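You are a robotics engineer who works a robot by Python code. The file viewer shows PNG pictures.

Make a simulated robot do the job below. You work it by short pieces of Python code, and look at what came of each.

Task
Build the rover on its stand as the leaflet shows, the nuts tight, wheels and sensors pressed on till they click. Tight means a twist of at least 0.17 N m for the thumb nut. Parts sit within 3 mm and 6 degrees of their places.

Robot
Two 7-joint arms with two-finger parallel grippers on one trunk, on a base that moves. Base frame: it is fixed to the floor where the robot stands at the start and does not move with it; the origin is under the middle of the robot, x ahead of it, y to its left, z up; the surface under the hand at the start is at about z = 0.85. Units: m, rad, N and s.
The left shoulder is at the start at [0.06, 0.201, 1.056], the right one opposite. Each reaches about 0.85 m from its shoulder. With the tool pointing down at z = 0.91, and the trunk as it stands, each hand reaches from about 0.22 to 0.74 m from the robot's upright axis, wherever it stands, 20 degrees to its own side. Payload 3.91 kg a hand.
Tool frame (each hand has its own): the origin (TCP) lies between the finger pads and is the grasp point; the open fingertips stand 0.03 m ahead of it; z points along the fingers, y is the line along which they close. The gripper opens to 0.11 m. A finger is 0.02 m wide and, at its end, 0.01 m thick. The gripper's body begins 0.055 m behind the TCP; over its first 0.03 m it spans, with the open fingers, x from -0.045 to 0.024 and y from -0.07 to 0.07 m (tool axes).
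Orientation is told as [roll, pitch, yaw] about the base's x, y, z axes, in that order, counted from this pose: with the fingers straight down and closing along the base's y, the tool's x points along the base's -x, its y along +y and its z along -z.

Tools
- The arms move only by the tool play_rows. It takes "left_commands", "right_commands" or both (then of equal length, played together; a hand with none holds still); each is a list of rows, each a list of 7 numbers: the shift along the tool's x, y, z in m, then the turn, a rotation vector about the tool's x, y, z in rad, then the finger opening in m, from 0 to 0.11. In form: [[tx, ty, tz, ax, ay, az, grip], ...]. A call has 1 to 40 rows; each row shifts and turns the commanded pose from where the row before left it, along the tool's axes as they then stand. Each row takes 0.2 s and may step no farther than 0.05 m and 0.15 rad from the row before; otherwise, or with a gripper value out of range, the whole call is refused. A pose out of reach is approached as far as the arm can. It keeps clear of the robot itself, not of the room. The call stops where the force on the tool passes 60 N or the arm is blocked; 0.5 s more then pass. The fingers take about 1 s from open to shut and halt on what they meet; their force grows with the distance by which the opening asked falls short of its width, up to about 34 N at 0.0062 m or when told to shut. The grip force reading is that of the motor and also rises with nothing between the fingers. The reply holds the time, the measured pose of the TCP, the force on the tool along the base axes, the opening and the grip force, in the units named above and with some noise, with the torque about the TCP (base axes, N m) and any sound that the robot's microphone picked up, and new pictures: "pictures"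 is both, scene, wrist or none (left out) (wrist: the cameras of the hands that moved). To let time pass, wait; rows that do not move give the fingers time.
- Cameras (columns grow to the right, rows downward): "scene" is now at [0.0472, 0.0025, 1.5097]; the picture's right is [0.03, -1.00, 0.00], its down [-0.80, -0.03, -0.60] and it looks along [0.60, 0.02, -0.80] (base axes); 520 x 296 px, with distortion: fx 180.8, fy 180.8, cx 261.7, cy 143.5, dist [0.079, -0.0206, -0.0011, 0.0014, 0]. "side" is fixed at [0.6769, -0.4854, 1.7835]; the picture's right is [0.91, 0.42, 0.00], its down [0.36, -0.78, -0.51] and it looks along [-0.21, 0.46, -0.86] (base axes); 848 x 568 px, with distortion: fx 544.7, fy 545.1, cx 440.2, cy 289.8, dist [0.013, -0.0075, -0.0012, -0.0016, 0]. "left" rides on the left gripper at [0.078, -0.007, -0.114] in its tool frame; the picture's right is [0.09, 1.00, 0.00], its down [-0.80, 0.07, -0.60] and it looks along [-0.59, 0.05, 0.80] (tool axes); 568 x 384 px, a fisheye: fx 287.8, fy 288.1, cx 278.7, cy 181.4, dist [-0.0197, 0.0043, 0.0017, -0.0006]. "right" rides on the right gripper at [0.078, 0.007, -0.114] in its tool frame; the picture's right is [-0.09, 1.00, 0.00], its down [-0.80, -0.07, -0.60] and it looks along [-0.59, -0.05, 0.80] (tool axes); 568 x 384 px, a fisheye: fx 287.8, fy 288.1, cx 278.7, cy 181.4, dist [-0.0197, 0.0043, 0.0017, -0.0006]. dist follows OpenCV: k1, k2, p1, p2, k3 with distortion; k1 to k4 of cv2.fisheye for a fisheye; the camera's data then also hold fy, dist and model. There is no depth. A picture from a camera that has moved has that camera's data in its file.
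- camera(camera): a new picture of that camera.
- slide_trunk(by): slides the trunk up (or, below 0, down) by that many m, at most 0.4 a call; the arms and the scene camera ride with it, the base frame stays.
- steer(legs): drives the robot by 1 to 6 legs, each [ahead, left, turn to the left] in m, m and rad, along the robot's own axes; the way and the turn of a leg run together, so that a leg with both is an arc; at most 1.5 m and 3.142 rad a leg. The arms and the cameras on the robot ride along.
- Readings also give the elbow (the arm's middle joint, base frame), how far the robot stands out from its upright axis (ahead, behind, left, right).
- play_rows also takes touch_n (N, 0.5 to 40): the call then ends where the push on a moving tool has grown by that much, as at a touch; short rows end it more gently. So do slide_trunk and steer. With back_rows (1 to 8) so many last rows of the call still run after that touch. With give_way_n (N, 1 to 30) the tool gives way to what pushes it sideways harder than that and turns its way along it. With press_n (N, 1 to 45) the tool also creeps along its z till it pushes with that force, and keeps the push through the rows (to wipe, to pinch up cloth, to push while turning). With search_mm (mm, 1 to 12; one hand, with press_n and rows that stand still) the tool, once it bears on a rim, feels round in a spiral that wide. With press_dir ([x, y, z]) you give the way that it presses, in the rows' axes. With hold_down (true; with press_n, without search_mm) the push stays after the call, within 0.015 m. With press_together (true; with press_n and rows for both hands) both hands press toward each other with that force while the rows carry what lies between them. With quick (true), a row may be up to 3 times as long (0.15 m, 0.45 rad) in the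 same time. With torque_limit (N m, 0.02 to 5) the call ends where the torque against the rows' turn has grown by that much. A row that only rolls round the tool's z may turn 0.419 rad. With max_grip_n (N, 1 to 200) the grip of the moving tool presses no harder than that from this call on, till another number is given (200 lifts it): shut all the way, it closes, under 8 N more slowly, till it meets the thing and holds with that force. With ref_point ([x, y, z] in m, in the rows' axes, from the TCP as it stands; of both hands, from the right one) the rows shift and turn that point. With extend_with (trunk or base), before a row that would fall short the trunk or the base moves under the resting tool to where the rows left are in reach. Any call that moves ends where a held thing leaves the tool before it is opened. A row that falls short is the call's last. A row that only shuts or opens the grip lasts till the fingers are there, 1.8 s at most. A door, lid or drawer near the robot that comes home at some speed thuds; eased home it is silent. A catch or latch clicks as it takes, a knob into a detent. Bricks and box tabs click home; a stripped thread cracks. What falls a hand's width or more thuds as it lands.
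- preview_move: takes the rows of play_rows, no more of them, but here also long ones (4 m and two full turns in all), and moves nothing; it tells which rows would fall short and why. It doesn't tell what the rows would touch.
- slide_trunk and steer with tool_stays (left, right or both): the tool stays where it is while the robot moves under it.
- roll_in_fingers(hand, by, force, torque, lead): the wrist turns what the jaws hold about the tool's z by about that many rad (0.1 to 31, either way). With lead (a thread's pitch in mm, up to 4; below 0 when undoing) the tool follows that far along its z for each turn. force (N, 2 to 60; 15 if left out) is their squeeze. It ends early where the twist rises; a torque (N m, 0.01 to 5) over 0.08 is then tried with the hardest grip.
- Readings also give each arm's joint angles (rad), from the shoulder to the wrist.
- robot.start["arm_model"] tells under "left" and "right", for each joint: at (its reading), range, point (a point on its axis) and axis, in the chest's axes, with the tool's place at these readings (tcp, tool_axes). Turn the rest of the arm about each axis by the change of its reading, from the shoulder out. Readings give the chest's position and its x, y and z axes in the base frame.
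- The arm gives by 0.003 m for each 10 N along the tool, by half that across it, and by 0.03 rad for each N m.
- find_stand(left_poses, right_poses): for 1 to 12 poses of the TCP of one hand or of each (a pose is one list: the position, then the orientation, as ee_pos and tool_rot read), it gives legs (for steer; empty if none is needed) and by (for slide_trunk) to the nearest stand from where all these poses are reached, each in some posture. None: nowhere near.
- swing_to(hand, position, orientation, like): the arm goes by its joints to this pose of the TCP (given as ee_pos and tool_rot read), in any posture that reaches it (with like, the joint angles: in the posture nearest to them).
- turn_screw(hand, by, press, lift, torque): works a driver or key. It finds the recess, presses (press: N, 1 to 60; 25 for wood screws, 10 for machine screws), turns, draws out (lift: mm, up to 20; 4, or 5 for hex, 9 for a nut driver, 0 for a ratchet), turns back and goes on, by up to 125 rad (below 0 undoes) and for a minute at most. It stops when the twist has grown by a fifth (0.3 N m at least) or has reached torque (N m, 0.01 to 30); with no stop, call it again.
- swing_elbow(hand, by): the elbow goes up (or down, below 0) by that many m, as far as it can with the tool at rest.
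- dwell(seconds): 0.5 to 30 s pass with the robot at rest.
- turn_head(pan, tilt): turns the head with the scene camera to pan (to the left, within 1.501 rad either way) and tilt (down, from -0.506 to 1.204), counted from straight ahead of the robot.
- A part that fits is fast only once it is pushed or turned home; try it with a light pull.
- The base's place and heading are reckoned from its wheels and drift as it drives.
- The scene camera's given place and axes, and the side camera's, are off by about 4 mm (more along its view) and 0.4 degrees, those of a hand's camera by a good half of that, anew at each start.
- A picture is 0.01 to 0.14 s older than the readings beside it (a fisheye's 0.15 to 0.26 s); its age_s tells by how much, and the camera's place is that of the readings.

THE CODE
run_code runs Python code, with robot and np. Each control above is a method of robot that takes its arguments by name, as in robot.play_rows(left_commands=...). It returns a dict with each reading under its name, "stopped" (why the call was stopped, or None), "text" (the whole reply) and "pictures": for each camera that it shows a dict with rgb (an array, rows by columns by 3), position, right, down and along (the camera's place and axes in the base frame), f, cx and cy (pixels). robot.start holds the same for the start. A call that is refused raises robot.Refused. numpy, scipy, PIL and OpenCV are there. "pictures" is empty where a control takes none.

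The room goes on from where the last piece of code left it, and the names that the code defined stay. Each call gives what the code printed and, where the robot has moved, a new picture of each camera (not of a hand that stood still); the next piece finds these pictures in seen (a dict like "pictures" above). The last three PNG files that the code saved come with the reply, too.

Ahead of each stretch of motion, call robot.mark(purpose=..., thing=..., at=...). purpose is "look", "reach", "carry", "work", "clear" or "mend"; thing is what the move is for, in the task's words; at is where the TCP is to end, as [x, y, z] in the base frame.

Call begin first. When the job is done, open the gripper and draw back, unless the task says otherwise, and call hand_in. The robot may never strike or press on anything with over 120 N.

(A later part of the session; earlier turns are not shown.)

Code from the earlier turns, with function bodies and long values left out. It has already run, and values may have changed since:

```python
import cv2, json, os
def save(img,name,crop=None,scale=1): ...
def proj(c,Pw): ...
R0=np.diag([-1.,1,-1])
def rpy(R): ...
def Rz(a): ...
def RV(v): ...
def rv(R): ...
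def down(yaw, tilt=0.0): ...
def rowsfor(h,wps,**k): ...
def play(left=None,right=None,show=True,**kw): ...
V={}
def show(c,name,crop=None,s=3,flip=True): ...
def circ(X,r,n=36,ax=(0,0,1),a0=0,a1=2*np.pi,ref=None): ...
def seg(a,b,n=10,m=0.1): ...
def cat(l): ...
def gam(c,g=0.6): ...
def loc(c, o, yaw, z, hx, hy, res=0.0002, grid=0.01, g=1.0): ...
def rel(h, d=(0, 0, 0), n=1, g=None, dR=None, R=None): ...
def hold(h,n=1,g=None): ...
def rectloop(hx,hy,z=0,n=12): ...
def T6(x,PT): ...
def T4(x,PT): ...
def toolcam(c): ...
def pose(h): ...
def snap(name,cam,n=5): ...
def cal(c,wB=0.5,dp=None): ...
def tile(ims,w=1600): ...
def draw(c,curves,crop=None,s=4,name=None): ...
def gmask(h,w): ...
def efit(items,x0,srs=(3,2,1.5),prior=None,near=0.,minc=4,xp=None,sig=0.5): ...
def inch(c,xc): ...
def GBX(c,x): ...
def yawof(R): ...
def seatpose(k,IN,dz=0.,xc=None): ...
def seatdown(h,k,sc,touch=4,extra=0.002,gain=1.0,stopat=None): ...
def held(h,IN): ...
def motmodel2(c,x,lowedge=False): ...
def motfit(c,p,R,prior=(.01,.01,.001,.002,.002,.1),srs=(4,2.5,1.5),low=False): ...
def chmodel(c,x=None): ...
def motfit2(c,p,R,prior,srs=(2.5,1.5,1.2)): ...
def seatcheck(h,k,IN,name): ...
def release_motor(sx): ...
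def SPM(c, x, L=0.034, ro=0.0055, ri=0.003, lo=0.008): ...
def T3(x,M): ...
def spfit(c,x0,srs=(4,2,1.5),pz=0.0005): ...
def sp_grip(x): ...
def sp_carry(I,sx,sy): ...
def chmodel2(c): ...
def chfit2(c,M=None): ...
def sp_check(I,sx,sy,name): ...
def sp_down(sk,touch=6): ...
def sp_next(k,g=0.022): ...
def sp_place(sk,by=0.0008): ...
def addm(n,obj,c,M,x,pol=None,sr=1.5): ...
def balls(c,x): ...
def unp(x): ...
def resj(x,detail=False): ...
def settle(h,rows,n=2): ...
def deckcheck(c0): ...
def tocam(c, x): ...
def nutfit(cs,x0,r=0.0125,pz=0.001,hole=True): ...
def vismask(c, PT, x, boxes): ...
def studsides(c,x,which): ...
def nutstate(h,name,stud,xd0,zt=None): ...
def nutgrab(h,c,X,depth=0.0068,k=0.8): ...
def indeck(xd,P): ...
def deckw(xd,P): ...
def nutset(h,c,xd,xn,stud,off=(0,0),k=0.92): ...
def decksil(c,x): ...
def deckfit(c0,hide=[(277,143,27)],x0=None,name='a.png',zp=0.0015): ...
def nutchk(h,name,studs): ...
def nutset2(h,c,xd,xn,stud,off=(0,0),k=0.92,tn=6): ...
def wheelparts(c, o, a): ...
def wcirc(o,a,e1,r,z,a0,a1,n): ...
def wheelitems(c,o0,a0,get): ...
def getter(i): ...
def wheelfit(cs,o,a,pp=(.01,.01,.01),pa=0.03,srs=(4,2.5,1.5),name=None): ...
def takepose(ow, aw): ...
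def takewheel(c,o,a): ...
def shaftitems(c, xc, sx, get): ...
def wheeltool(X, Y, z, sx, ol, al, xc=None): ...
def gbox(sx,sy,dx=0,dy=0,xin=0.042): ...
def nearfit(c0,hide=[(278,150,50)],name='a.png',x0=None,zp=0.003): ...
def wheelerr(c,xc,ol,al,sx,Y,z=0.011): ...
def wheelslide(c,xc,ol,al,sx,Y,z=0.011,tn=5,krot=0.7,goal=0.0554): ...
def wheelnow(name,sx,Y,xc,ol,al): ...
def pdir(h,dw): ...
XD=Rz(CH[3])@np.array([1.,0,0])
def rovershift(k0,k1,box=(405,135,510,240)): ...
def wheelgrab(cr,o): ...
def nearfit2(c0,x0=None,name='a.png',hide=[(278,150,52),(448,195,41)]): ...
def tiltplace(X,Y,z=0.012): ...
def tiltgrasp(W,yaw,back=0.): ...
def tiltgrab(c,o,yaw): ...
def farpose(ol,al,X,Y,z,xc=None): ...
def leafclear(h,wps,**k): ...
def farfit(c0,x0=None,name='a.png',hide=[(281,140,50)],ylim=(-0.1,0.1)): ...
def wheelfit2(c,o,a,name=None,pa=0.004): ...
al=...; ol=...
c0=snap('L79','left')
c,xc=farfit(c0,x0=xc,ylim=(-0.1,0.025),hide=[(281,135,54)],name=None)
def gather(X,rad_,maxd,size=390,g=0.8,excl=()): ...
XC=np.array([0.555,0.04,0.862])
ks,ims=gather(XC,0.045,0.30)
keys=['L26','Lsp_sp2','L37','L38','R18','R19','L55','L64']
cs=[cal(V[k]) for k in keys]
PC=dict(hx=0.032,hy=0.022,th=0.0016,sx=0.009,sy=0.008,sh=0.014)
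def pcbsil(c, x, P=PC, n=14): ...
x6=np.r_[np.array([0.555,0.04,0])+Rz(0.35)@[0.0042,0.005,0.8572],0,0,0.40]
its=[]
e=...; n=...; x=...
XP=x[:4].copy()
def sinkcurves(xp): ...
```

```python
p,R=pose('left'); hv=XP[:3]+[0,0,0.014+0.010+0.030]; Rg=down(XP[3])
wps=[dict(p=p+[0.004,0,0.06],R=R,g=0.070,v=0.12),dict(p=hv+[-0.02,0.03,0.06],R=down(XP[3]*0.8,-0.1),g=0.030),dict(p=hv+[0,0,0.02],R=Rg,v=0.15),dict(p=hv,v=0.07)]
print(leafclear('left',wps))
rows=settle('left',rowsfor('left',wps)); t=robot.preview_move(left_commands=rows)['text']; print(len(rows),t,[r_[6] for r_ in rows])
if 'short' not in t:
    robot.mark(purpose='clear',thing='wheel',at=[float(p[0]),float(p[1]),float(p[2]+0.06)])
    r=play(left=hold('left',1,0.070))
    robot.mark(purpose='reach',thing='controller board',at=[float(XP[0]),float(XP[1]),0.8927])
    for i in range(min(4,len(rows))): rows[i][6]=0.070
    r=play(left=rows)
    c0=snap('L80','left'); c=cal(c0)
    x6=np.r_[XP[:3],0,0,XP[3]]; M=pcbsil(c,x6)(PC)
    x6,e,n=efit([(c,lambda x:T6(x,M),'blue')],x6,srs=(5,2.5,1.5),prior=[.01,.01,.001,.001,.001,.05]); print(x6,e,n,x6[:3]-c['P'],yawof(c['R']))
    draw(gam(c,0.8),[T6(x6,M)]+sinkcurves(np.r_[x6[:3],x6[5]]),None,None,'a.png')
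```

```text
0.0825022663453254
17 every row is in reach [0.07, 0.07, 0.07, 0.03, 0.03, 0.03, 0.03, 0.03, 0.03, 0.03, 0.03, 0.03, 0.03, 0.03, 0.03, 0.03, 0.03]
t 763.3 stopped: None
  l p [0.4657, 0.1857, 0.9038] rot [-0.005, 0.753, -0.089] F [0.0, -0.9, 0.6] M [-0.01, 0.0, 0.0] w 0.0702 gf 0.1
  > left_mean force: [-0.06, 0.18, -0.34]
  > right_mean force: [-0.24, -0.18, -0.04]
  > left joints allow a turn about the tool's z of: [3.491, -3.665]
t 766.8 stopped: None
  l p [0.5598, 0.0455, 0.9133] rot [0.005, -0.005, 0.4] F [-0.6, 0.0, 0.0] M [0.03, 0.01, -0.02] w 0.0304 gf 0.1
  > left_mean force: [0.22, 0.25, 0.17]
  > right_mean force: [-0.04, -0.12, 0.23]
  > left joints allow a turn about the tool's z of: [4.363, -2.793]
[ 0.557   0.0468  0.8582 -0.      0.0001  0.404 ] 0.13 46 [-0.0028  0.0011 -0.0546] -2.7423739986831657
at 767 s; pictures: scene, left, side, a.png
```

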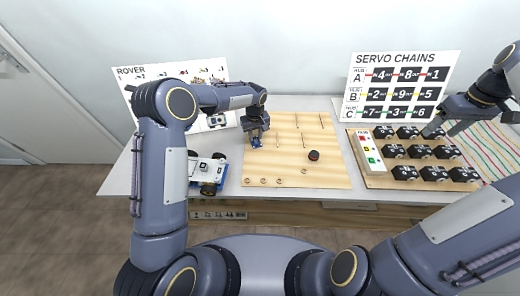

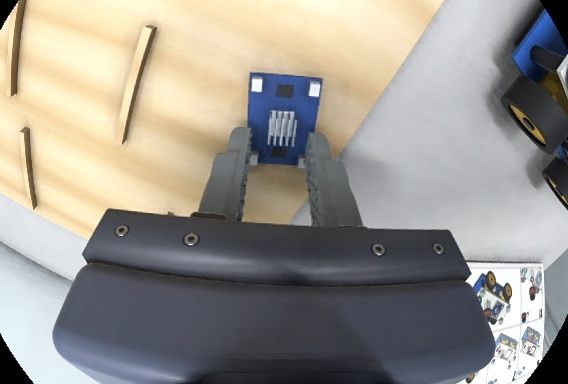

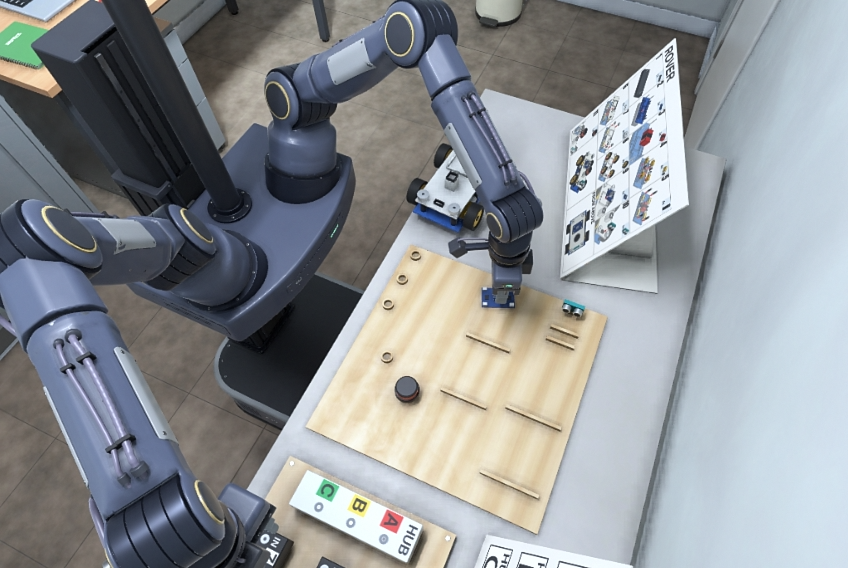

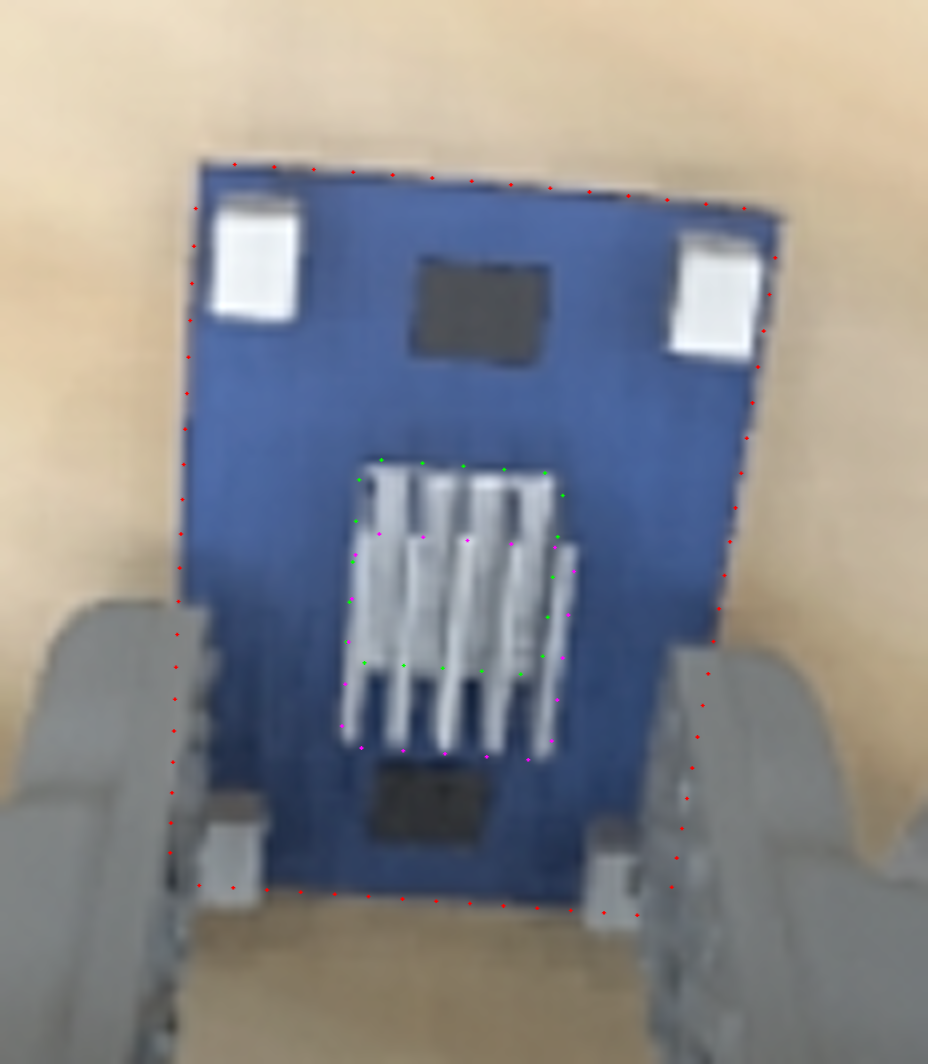

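```python
d=x6[:3]+[0,0,0.0048+0.030]-c['P']; dR=rv(down(x6[5])@c['R'].T); print(d,dR)
rows=rel('left',[d[0]*0.85,d[1]*0.85,d[2]*0.4],1,g=0.027,dR=dR)+rel('left',[0,0,d[2]*0.6],2,g=0.027)+hold('left',1,0.027)+hold('left',1,0.0)
r=play(left=rows)
c0=snap('L81','left'); tl=toolcam(c0); xi=np.array([0,0,-0.0348,0,0,0]); MI=pcbsil(tl,xi)(PC)
xi,e,n=efit([(tl,lambda x:T6(x,MI),'blue')],xi,srs=(4,2.5,1.5),prior=[.005,.005,.002,.004,.004,.02]); print('in hand',xi,e,n)
draw(gam(tl,0.8),[T6(xi,MI)],None,7,'b.png')
# frame model in deck frame
def framemodel(cl,P):
    cx,cy,ho,hi,h=P['cx'],P['cy'],P['ho'],P['hi'],P['h']; l=[]
    for ax in(0,1):
        for s in(-1,1):
            o=np.array([cx,cy,0.]); e=np.eye(3)[ax]*s; t=np.eye(3)[1-ax]
            side=(P['cl0']-np.array([0,0.032,0]))@e
            for half,isout in((ho,True),(hi,False)):
                L=hi[1-ax]*0.85; a=o+e*half[ax]; ref=[0.035,0.025][ax] if isout else [0.0325,0.0225][ax]
                vis=(side>ref+0.02) if isout else (side<ref-0.02)
                if vis:
                    for z in(0,h): l.append(seg(a-t*L+[0,0,z],a+t*L+[0,0,z],10,0))
    return cat(l)
FK={}
for k,hd in(('L41',None),('L44',[(277,143,27)]),('L50',[(277,143,27),(296,19,25)]),('R19',[(275,141,27),(19,90,18)]),('L47',[(277,143,27)])):
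    if k=='L41': FK[k]=V['dk41']
    else:
        cc,xx=deckfit(V[k],hide=hd,name=None); FK[k]=tocam(cc,xx)
getP=lambda x,cc:dict(cx=x[0],cy=x[1],ho=(x[2],x[3]),hi=(x[4],x[5]),h=x[6],cl0=cc['position'])
its=[(cc,(lambda cc:lambda x:framemodel(None,getP(x,cc)))(cc),'lum') for cc in FK.values()]
xf,e,n=efit(its,[0,0.032,0.035,0.025,0.0325,0.0225,0.006],srs=(1.8,1.2),prior=[.002]*7); print(xf,e,n)
save(tile([draw(gam(it[0],1.5),[it[1](xf)],None,5) for it in its],1800),'a.png')
```

```text
[-0.0028  0.0011 -0.0198] [-0.0055  0.0015  0.0048]
t 768.5 stopped: None
  l p [0.5572, 0.0465, 0.8928] rot [-0.002, 0.003, 0.402] F [0.1, 0.5, 0.5] M [0.01, 0.01, 0.01] w 0.0148 gf 34.5
  > left_mean force: [-0.14, 0.01, 0.08]
  > right_mean force: [-0.03, -0.21, -0.04]
  > left joints allow a turn about the tool's z of: [4.363, -2.793]
in hand [ 0.0002 -0.0002 -0.0345 -0.0001  0.0024 -0.0045] 0.1 39
deck [ 0.3812  0.2503  0.9139 -0.0006 -0.0005 -0.0785] 0.31 85
deck [ 0.3814  0.2497  0.9142 -0.0001 -0.001  -0.0812] 0.13 87
deck [ 0.3811  0.2505  0.9161 -0.0005  0.0005 -0.0856] 0.1 69
deck [ 0.3802  0.2496  0.9155 -0.0008  0.0005 -0.0839] 0.09 113
[-0.0001  0.032   0.0347  0.0247  0.0323  0.0225  0.006 ] 0.18 269
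at 769 s; pictures: scene, left, side, b.png, a.png
```

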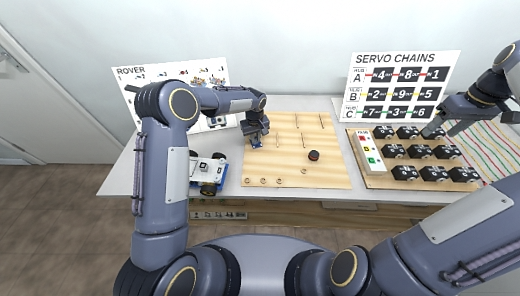

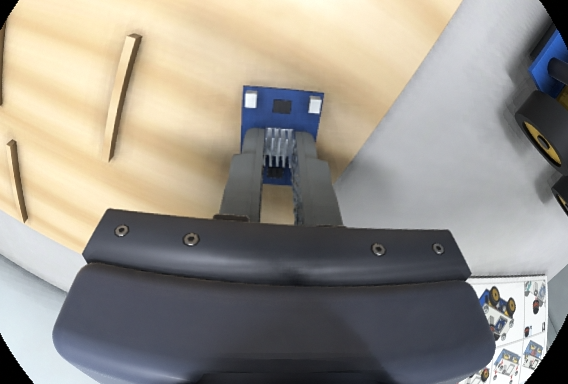

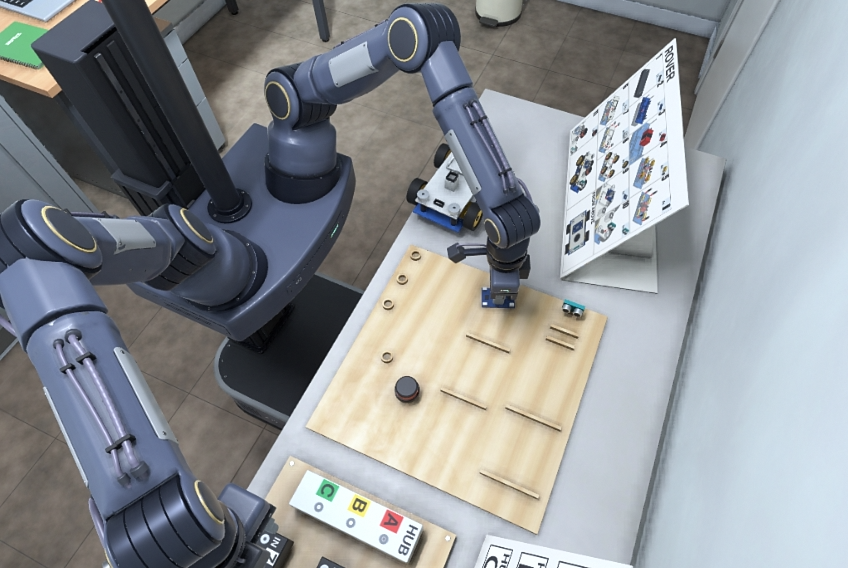

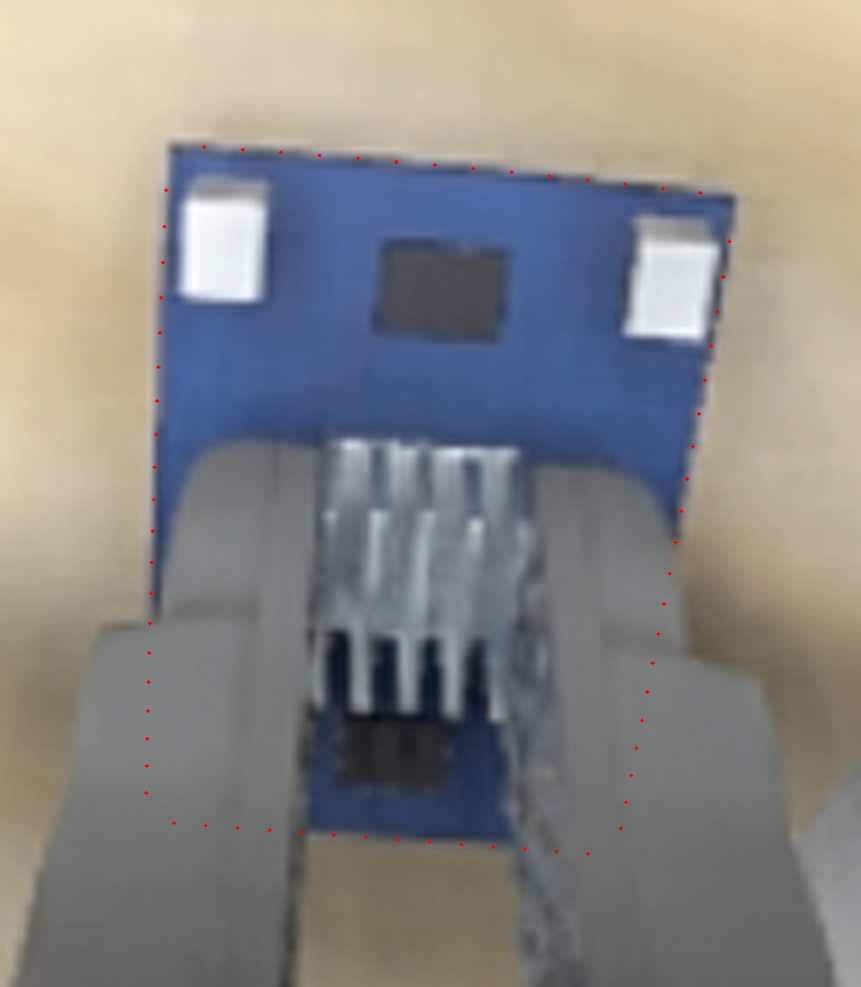

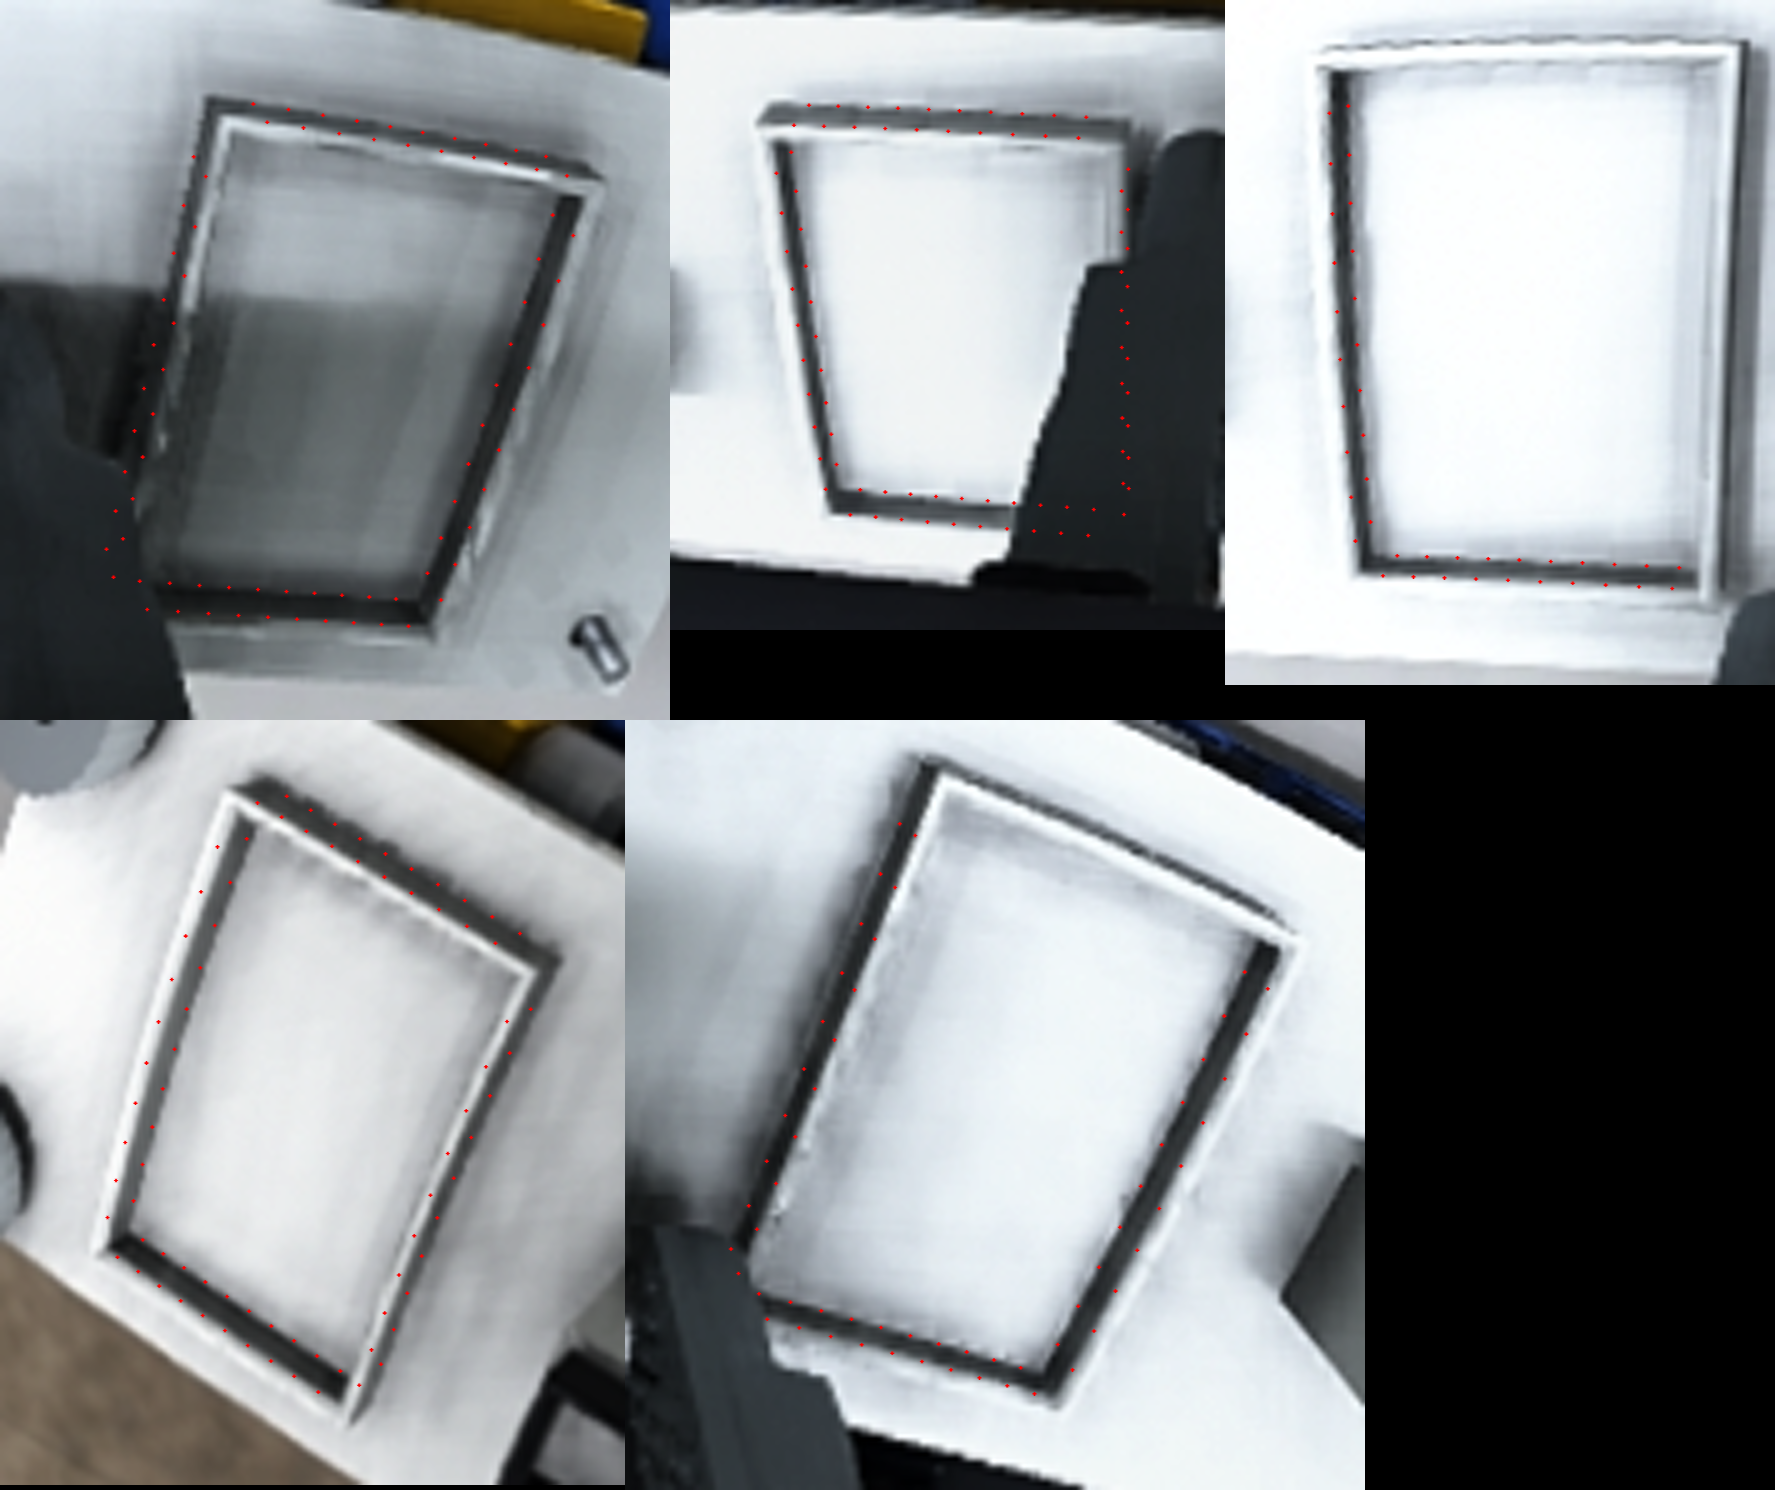

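```python
DK=np.array([0.3808,0.2505,0.9152,0,0,-0.0835])
def toolat(xd,Pd,xi,yaw=0.):
    # tool pose that puts the held frame xi at deck point Pd, level
    Ru=RV(xd[3:])@Rz(yaw)@RV(xi[3:]).T; return deckw(xd,Pd)-Ru@xi[:3],Ru@R0
p,R=pose('left'); hv,Rp=toolat(DK,[0,0.032,0.006+0.005+0.0016],xi); print(hv,rpy(Rp))
robot.mark(purpose='carry',thing='controller board',at=[float(hv[0]),float(hv[1]),float(hv[2]-0.011)])
wps=[dict(p=p+[-0.003,0.003,0.05],R=R,v=0.15),dict(p=[0.485,0.17,0.995],R=down(0.1)),dict(p=hv+[0.03,-0.005,0.032],R=Rp),dict(p=hv+[0,0,0.014],v=0.12),dict(p=hv,v=0.05)]
print(leafclear('left',wps))
r=play(left=settle('left',rowsfor('left',wps)))
c0=snap('L82','left'); show(c0,'b.png',s=2.5)
```

```text
[0.3832 0.2826 0.9623] [ 0.0001 -0.0024 -0.079 ]
0.100204929766568
t 772.4 stopped: None
  l p [0.3831, 0.2817, 0.9623] rot [0.0, -0.008, -0.076] F [-0.1, 0.0, -0.4] M [0.01, 0.02, 0.02] w 0.0148 gf 33.4
  > left_mean force: [0.11, 0.08, -0.34]
  > right_mean force: [-0.06, 0.03, 0.1]
  > left joints allow a turn about the tool's z of: [3.316, -2.967]
at 772 s; pictures: scene, left, side, b.png
```

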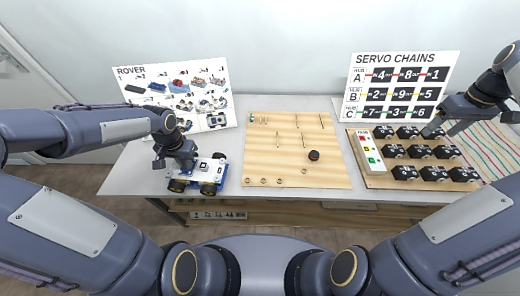

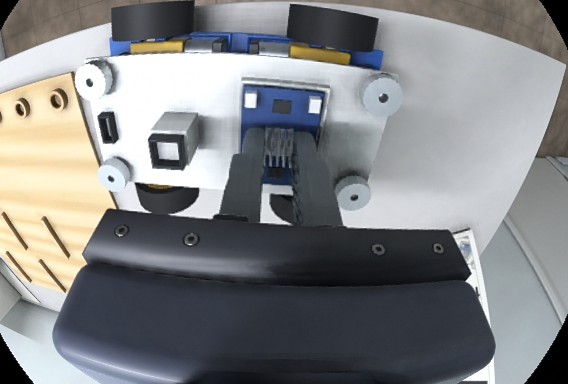

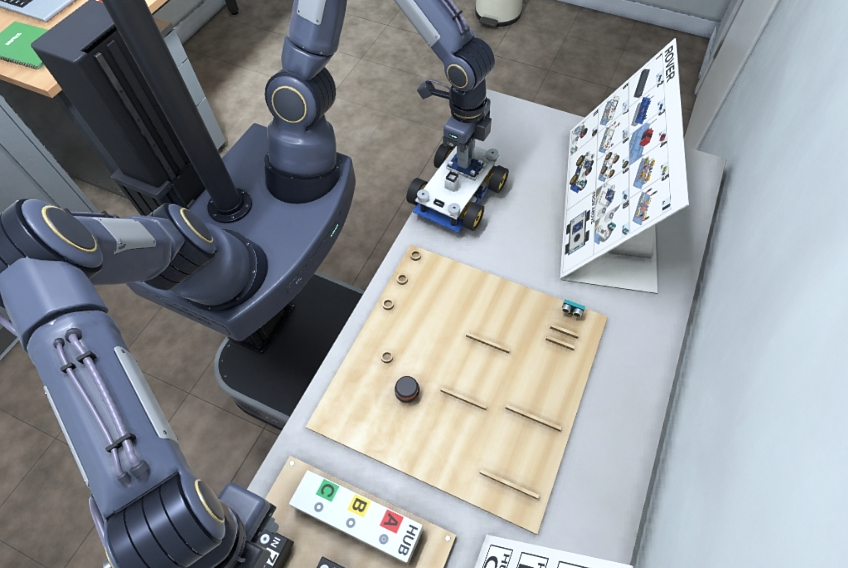

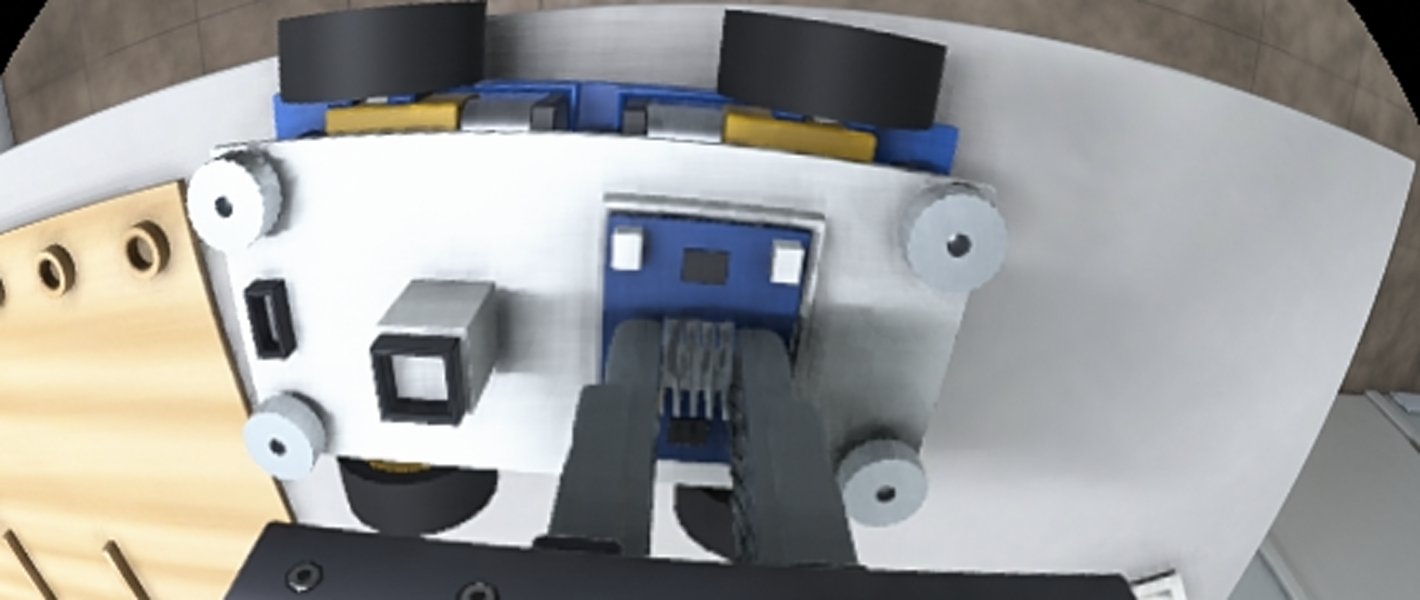

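```python
NUTS={(-1,1):(-0.0364,0.086),(1,1):(0.0358,0.086),(1,-1):(0.0362,-0.0857),(-1,-1):(-0.0358,-0.0858)}
def deckfit2(c0,x0=None,hide=[],name='a.png',nuts=NUTS,zp=0.003,extra=None):
    c=cal(c0); x=DK.copy() if x0 is None else np.array(x0); xp=x.copy(); pr=[.01,.01,zp,.002,.002,.006]
    NH=cat([circ([*v,0.013],0.0028,12) for v in nuts.values()]); NH=vismask(c,NH,x,hide)
    x,e,n=efit([(c,lambda x:T6(x,NH))],x,srs=(4,2.5),prior=pr)
    hd=list(hide)
    for v in NUTS.values():
        P_=deckw(x,[*v,0.008]); u,w=proj(c,P_[None])[0]; hd.append((u,w,0.0155/np.linalg.norm(P_-c['position'])*288))
    M=vismask(c,decksil(c,x),x,hd); its=[(c,lambda x:T6(x,NH)),(c,lambda x:T6(x,M))]
    if extra is not None: its.append((c,lambda x:T6(x,extra)))
    x,e,n=efit(its,x,srs=(1.8,1.2),prior=pr,xp=xp); print('deck',x,e,n)
    if name: draw(c,[i[1](x) for i in its],None,None,name)
    return c,x
c,xd=deckfit2(c0,hide=[(277,170,22)])
tl=toolcam(c0); xi,e,n=efit([(tl,lambda x:T6(x,MI),'blue')],xi,srs=(2.5,1.5),prior=[.005,.005,.001,.003,.003,.02]); print('in hand',xi,e,n)
def heldindeck(c,xd,xi):
    Pu,Ru=inch(c,xd); return Pu+Ru@xi[:3],rv(Ru@RV(xi[3:]))
print(heldindeck(c,xd,xi))
FM=cat([seg([-0.0347,0.012,z],[-0.0347,0.052,z],12,0) for z in(0,0.006)]+[seg([-0.028,0.0545,z],[-0.005,0.0545,z],8,0) for z in(0.006,)]+[seg([-0.028,0.0073,z],[0.0,0.0073,z],8,0) for z in(0.006,)])
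draw(c,[T6(xd,FM),T6(xd,cat([seg([-0.028,0.0567,0.006],[-0.005,0.0567,0.006],8,0)]))],(225,65,345,150),12,'b.png');
```

```text
deck [ 0.3825  0.2511  0.9148 -0.0005  0.0008 -0.0834] 0.3 128
in hand [ 0.0002 -0.0003 -0.0347 -0.0002  0.0039 -0.0029] 0.14 37
(array([-0.0017,  0.0306,  0.012 ]), array([ 0.0005, -0.0052,  0.0036]))
at 772 s; pictures: a.png, b.png
```

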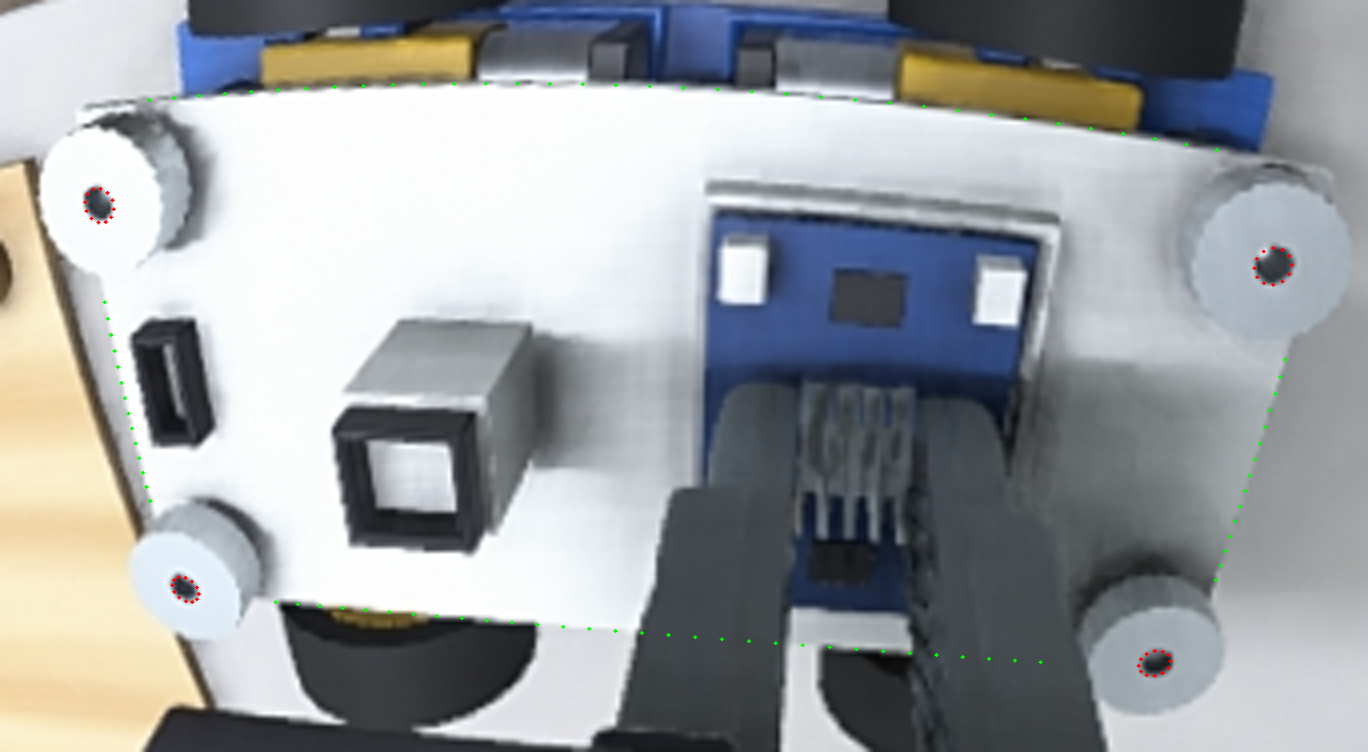

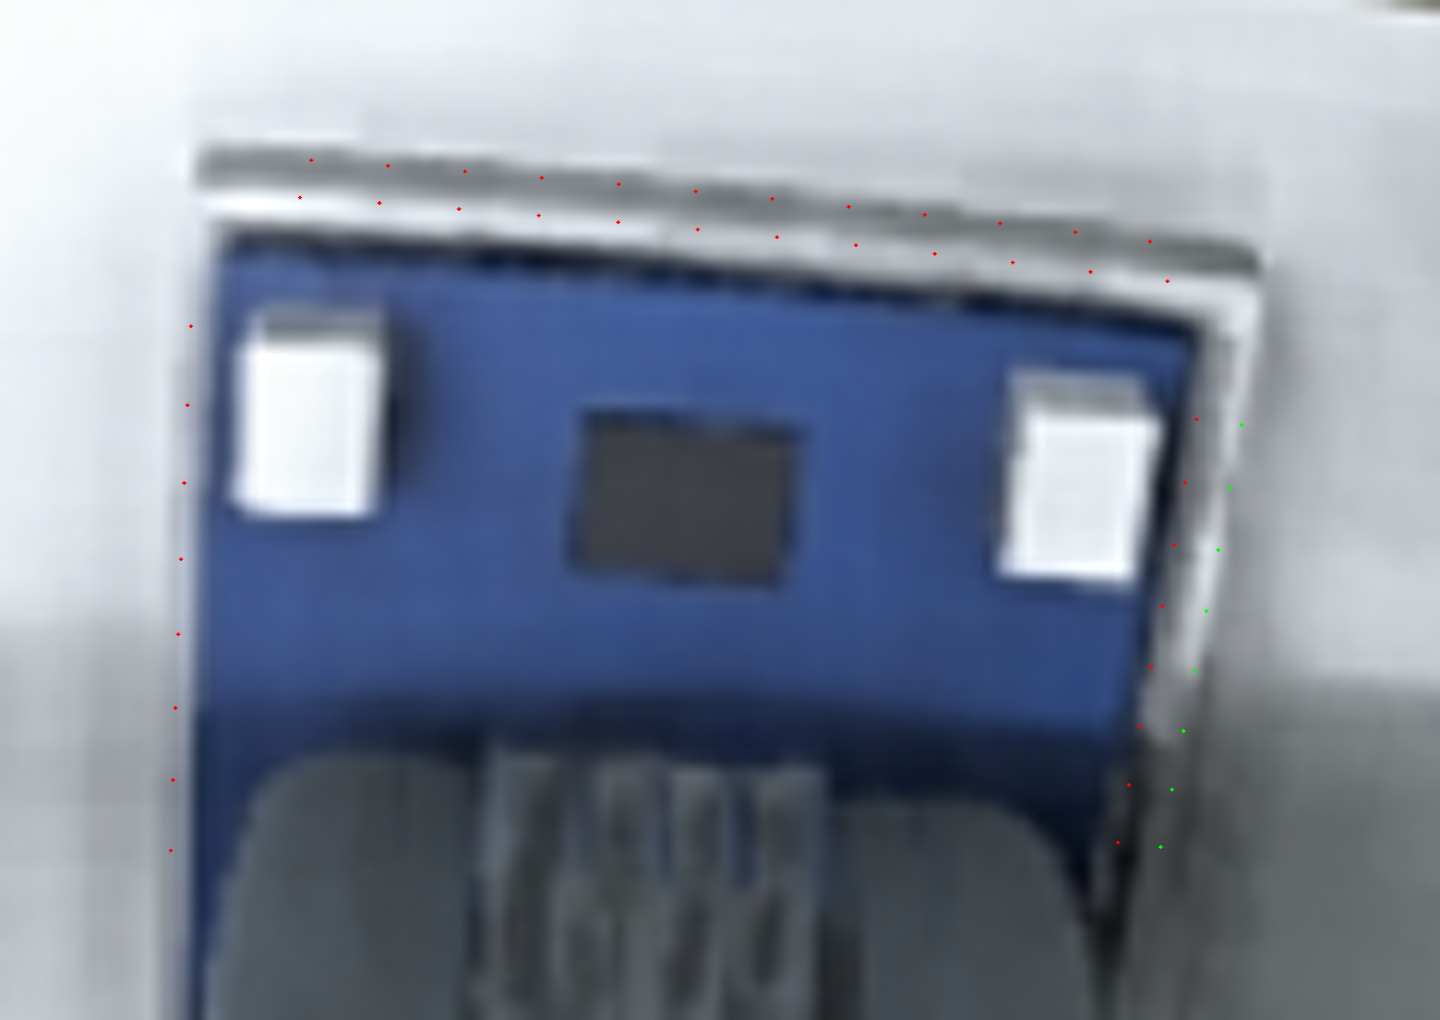

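```python
def correct(h,c,xd,xi,target,dz,k=0.9,krot=0.9,yaw=0.):
    Pu,Ru=inch(c,xd); Rd=RV(xd[3:]); w=rv(Rz(yaw)@(Ru@RV(xi[3:])).T)*krot
    err=Pu+RV(w)@Ru@xi[:3]-np.array(target); print('err',err,'w',w)
    return rel(h,Rd@[-err[0]*k,-err[1]*k,dz],2,dR=Rd@w),err
rows,err=correct('left',c,xd,xi,[-0.0003,0.0321,0.0016],-0.0025)
r=play(left=settle('left',rows))
c0=snap('L83','left'); c,xd=deckfit2(c0,x0=xd,hide=[(277,170,22)],name=None,extra=FM[0][:24],) if False else deckfit2(c0,x0=xd,hide=[(277,170,22)],name=None)
print(heldindeck(c,xd,xi))
draw(c,[T6(xd,FM),T6(xd,cat([seg([-0.028,0.0567,0.006],[-0.005,0.0567,0.006],8,0)]))],(225,65,345,150),12,'b.png');
```

```text
err [-0.0015 -0.0015  0.0104] w [-0.0005  0.0046 -0.0033]
t 773.3 stopped: None
  l p [0.3835, 0.282, 0.958] rot [0.0, -0.008, -0.076] F [-0.8, -0.1, -1.1] M [0.02, -0.04, -0.02] w 0.0148 gf 34.4
  > left_mean force: [0.16, -0.05, -0.5]
  > right_mean force: [0.18, -0.03, 0.26]
  > left joints allow a turn about the tool's z of: [3.316, -2.967]
deck [ 0.3823  0.2507  0.9148 -0.0007  0.001  -0.0829] 0.31 128
(array([-0.0006,  0.0313,  0.0088]), array([-0.0003, -0.0068,  0.0035]))
at 773 s; pictures: scene, side, b.png
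```

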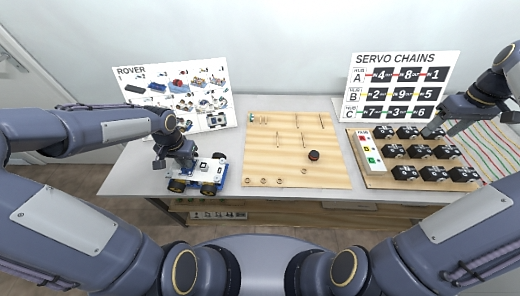

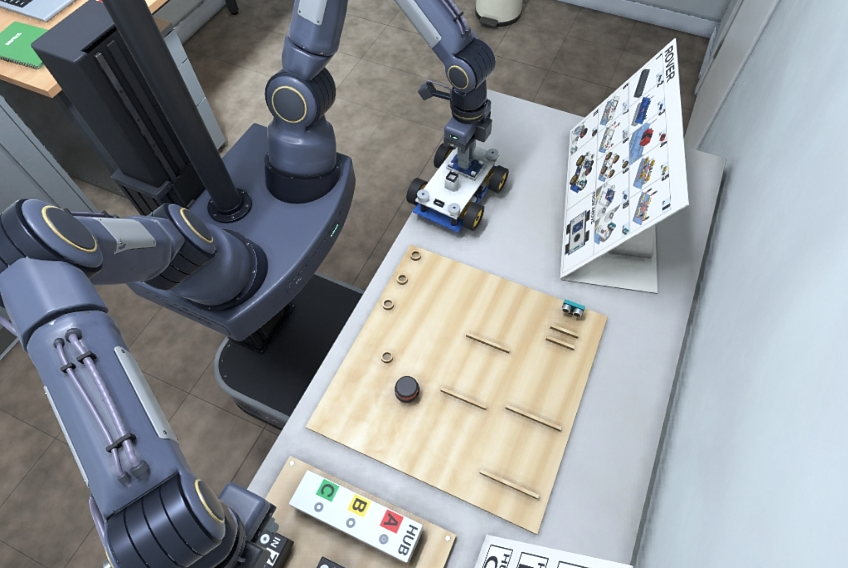

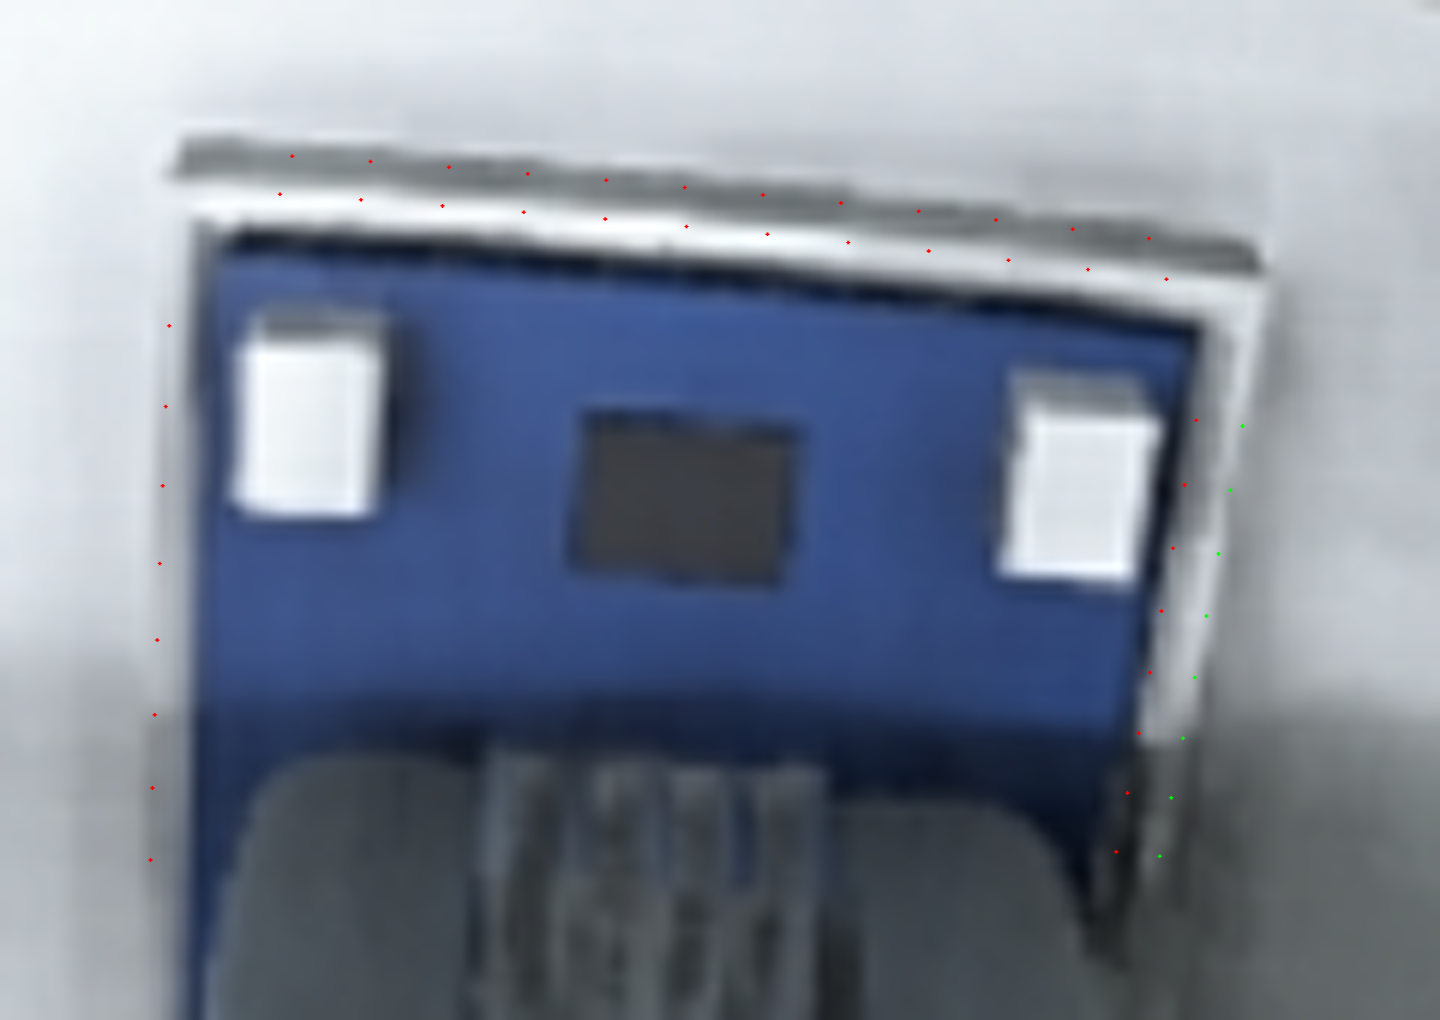

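```python
Rd=RV(xd[3:])
rows=rel('left',Rd@[0.0001,0.0008,0],1,dR=Rd@[0,0.004,-0.002])+hold('left',1)+rel('left',[0,0,-0.0095],6)
r=play(left=settle('left',rows),touch_n=5)
c0=snap('L84','left'); c,xd=deckfit2(c0,x0=xd,hide=[(277,170,22)],name=None)
tl=toolcam(c0); xi2,e,n=efit([(tl,lambda x:T6(x,MI),'blue')],xi,srs=(2.5,1.5),prior=[.005,.005,.001,.003,.003,.02]); print('in hand',xi2,e,n)
print(heldindeck(c,xd,xi))
draw(c,[T6(xd,FM)],(205,60,365,200),8,'b.png');
```

```text
t 774.8 stopped: stopped in row 5 (left hand): the force on the tool changed by as much as was asked; the commanded pose now lies on the row's line, as far along as the tool got
  l p [0.3834, 0.2848, 0.9586] rot [-0.003, 0.001, -0.079] F [0.5, -1.1, 0.8] M [0.0, -0.02, -0.02] w 0.0148 gf 33.9
  > left joints allow a turn about the tool's z of: [3.316, -4.363]
  > stopped in row 5 (left hand): the force on the tool changed by as much as was asked; the commanded pose now lies on the row's line, as far along as the tool got
deck [ 0.3817  0.2515  0.915  -0.0005  0.0009 -0.0839] 0.28 129
in hand [ 0.     -0.0002 -0.0343 -0.0001  0.0053 -0.0027] 0.18 38
(array([-0.0007,  0.0326,  0.0089]), array([-0.0019,  0.0029,  0.0023]))
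at 775 s; pictures: scene, side, b.png
```

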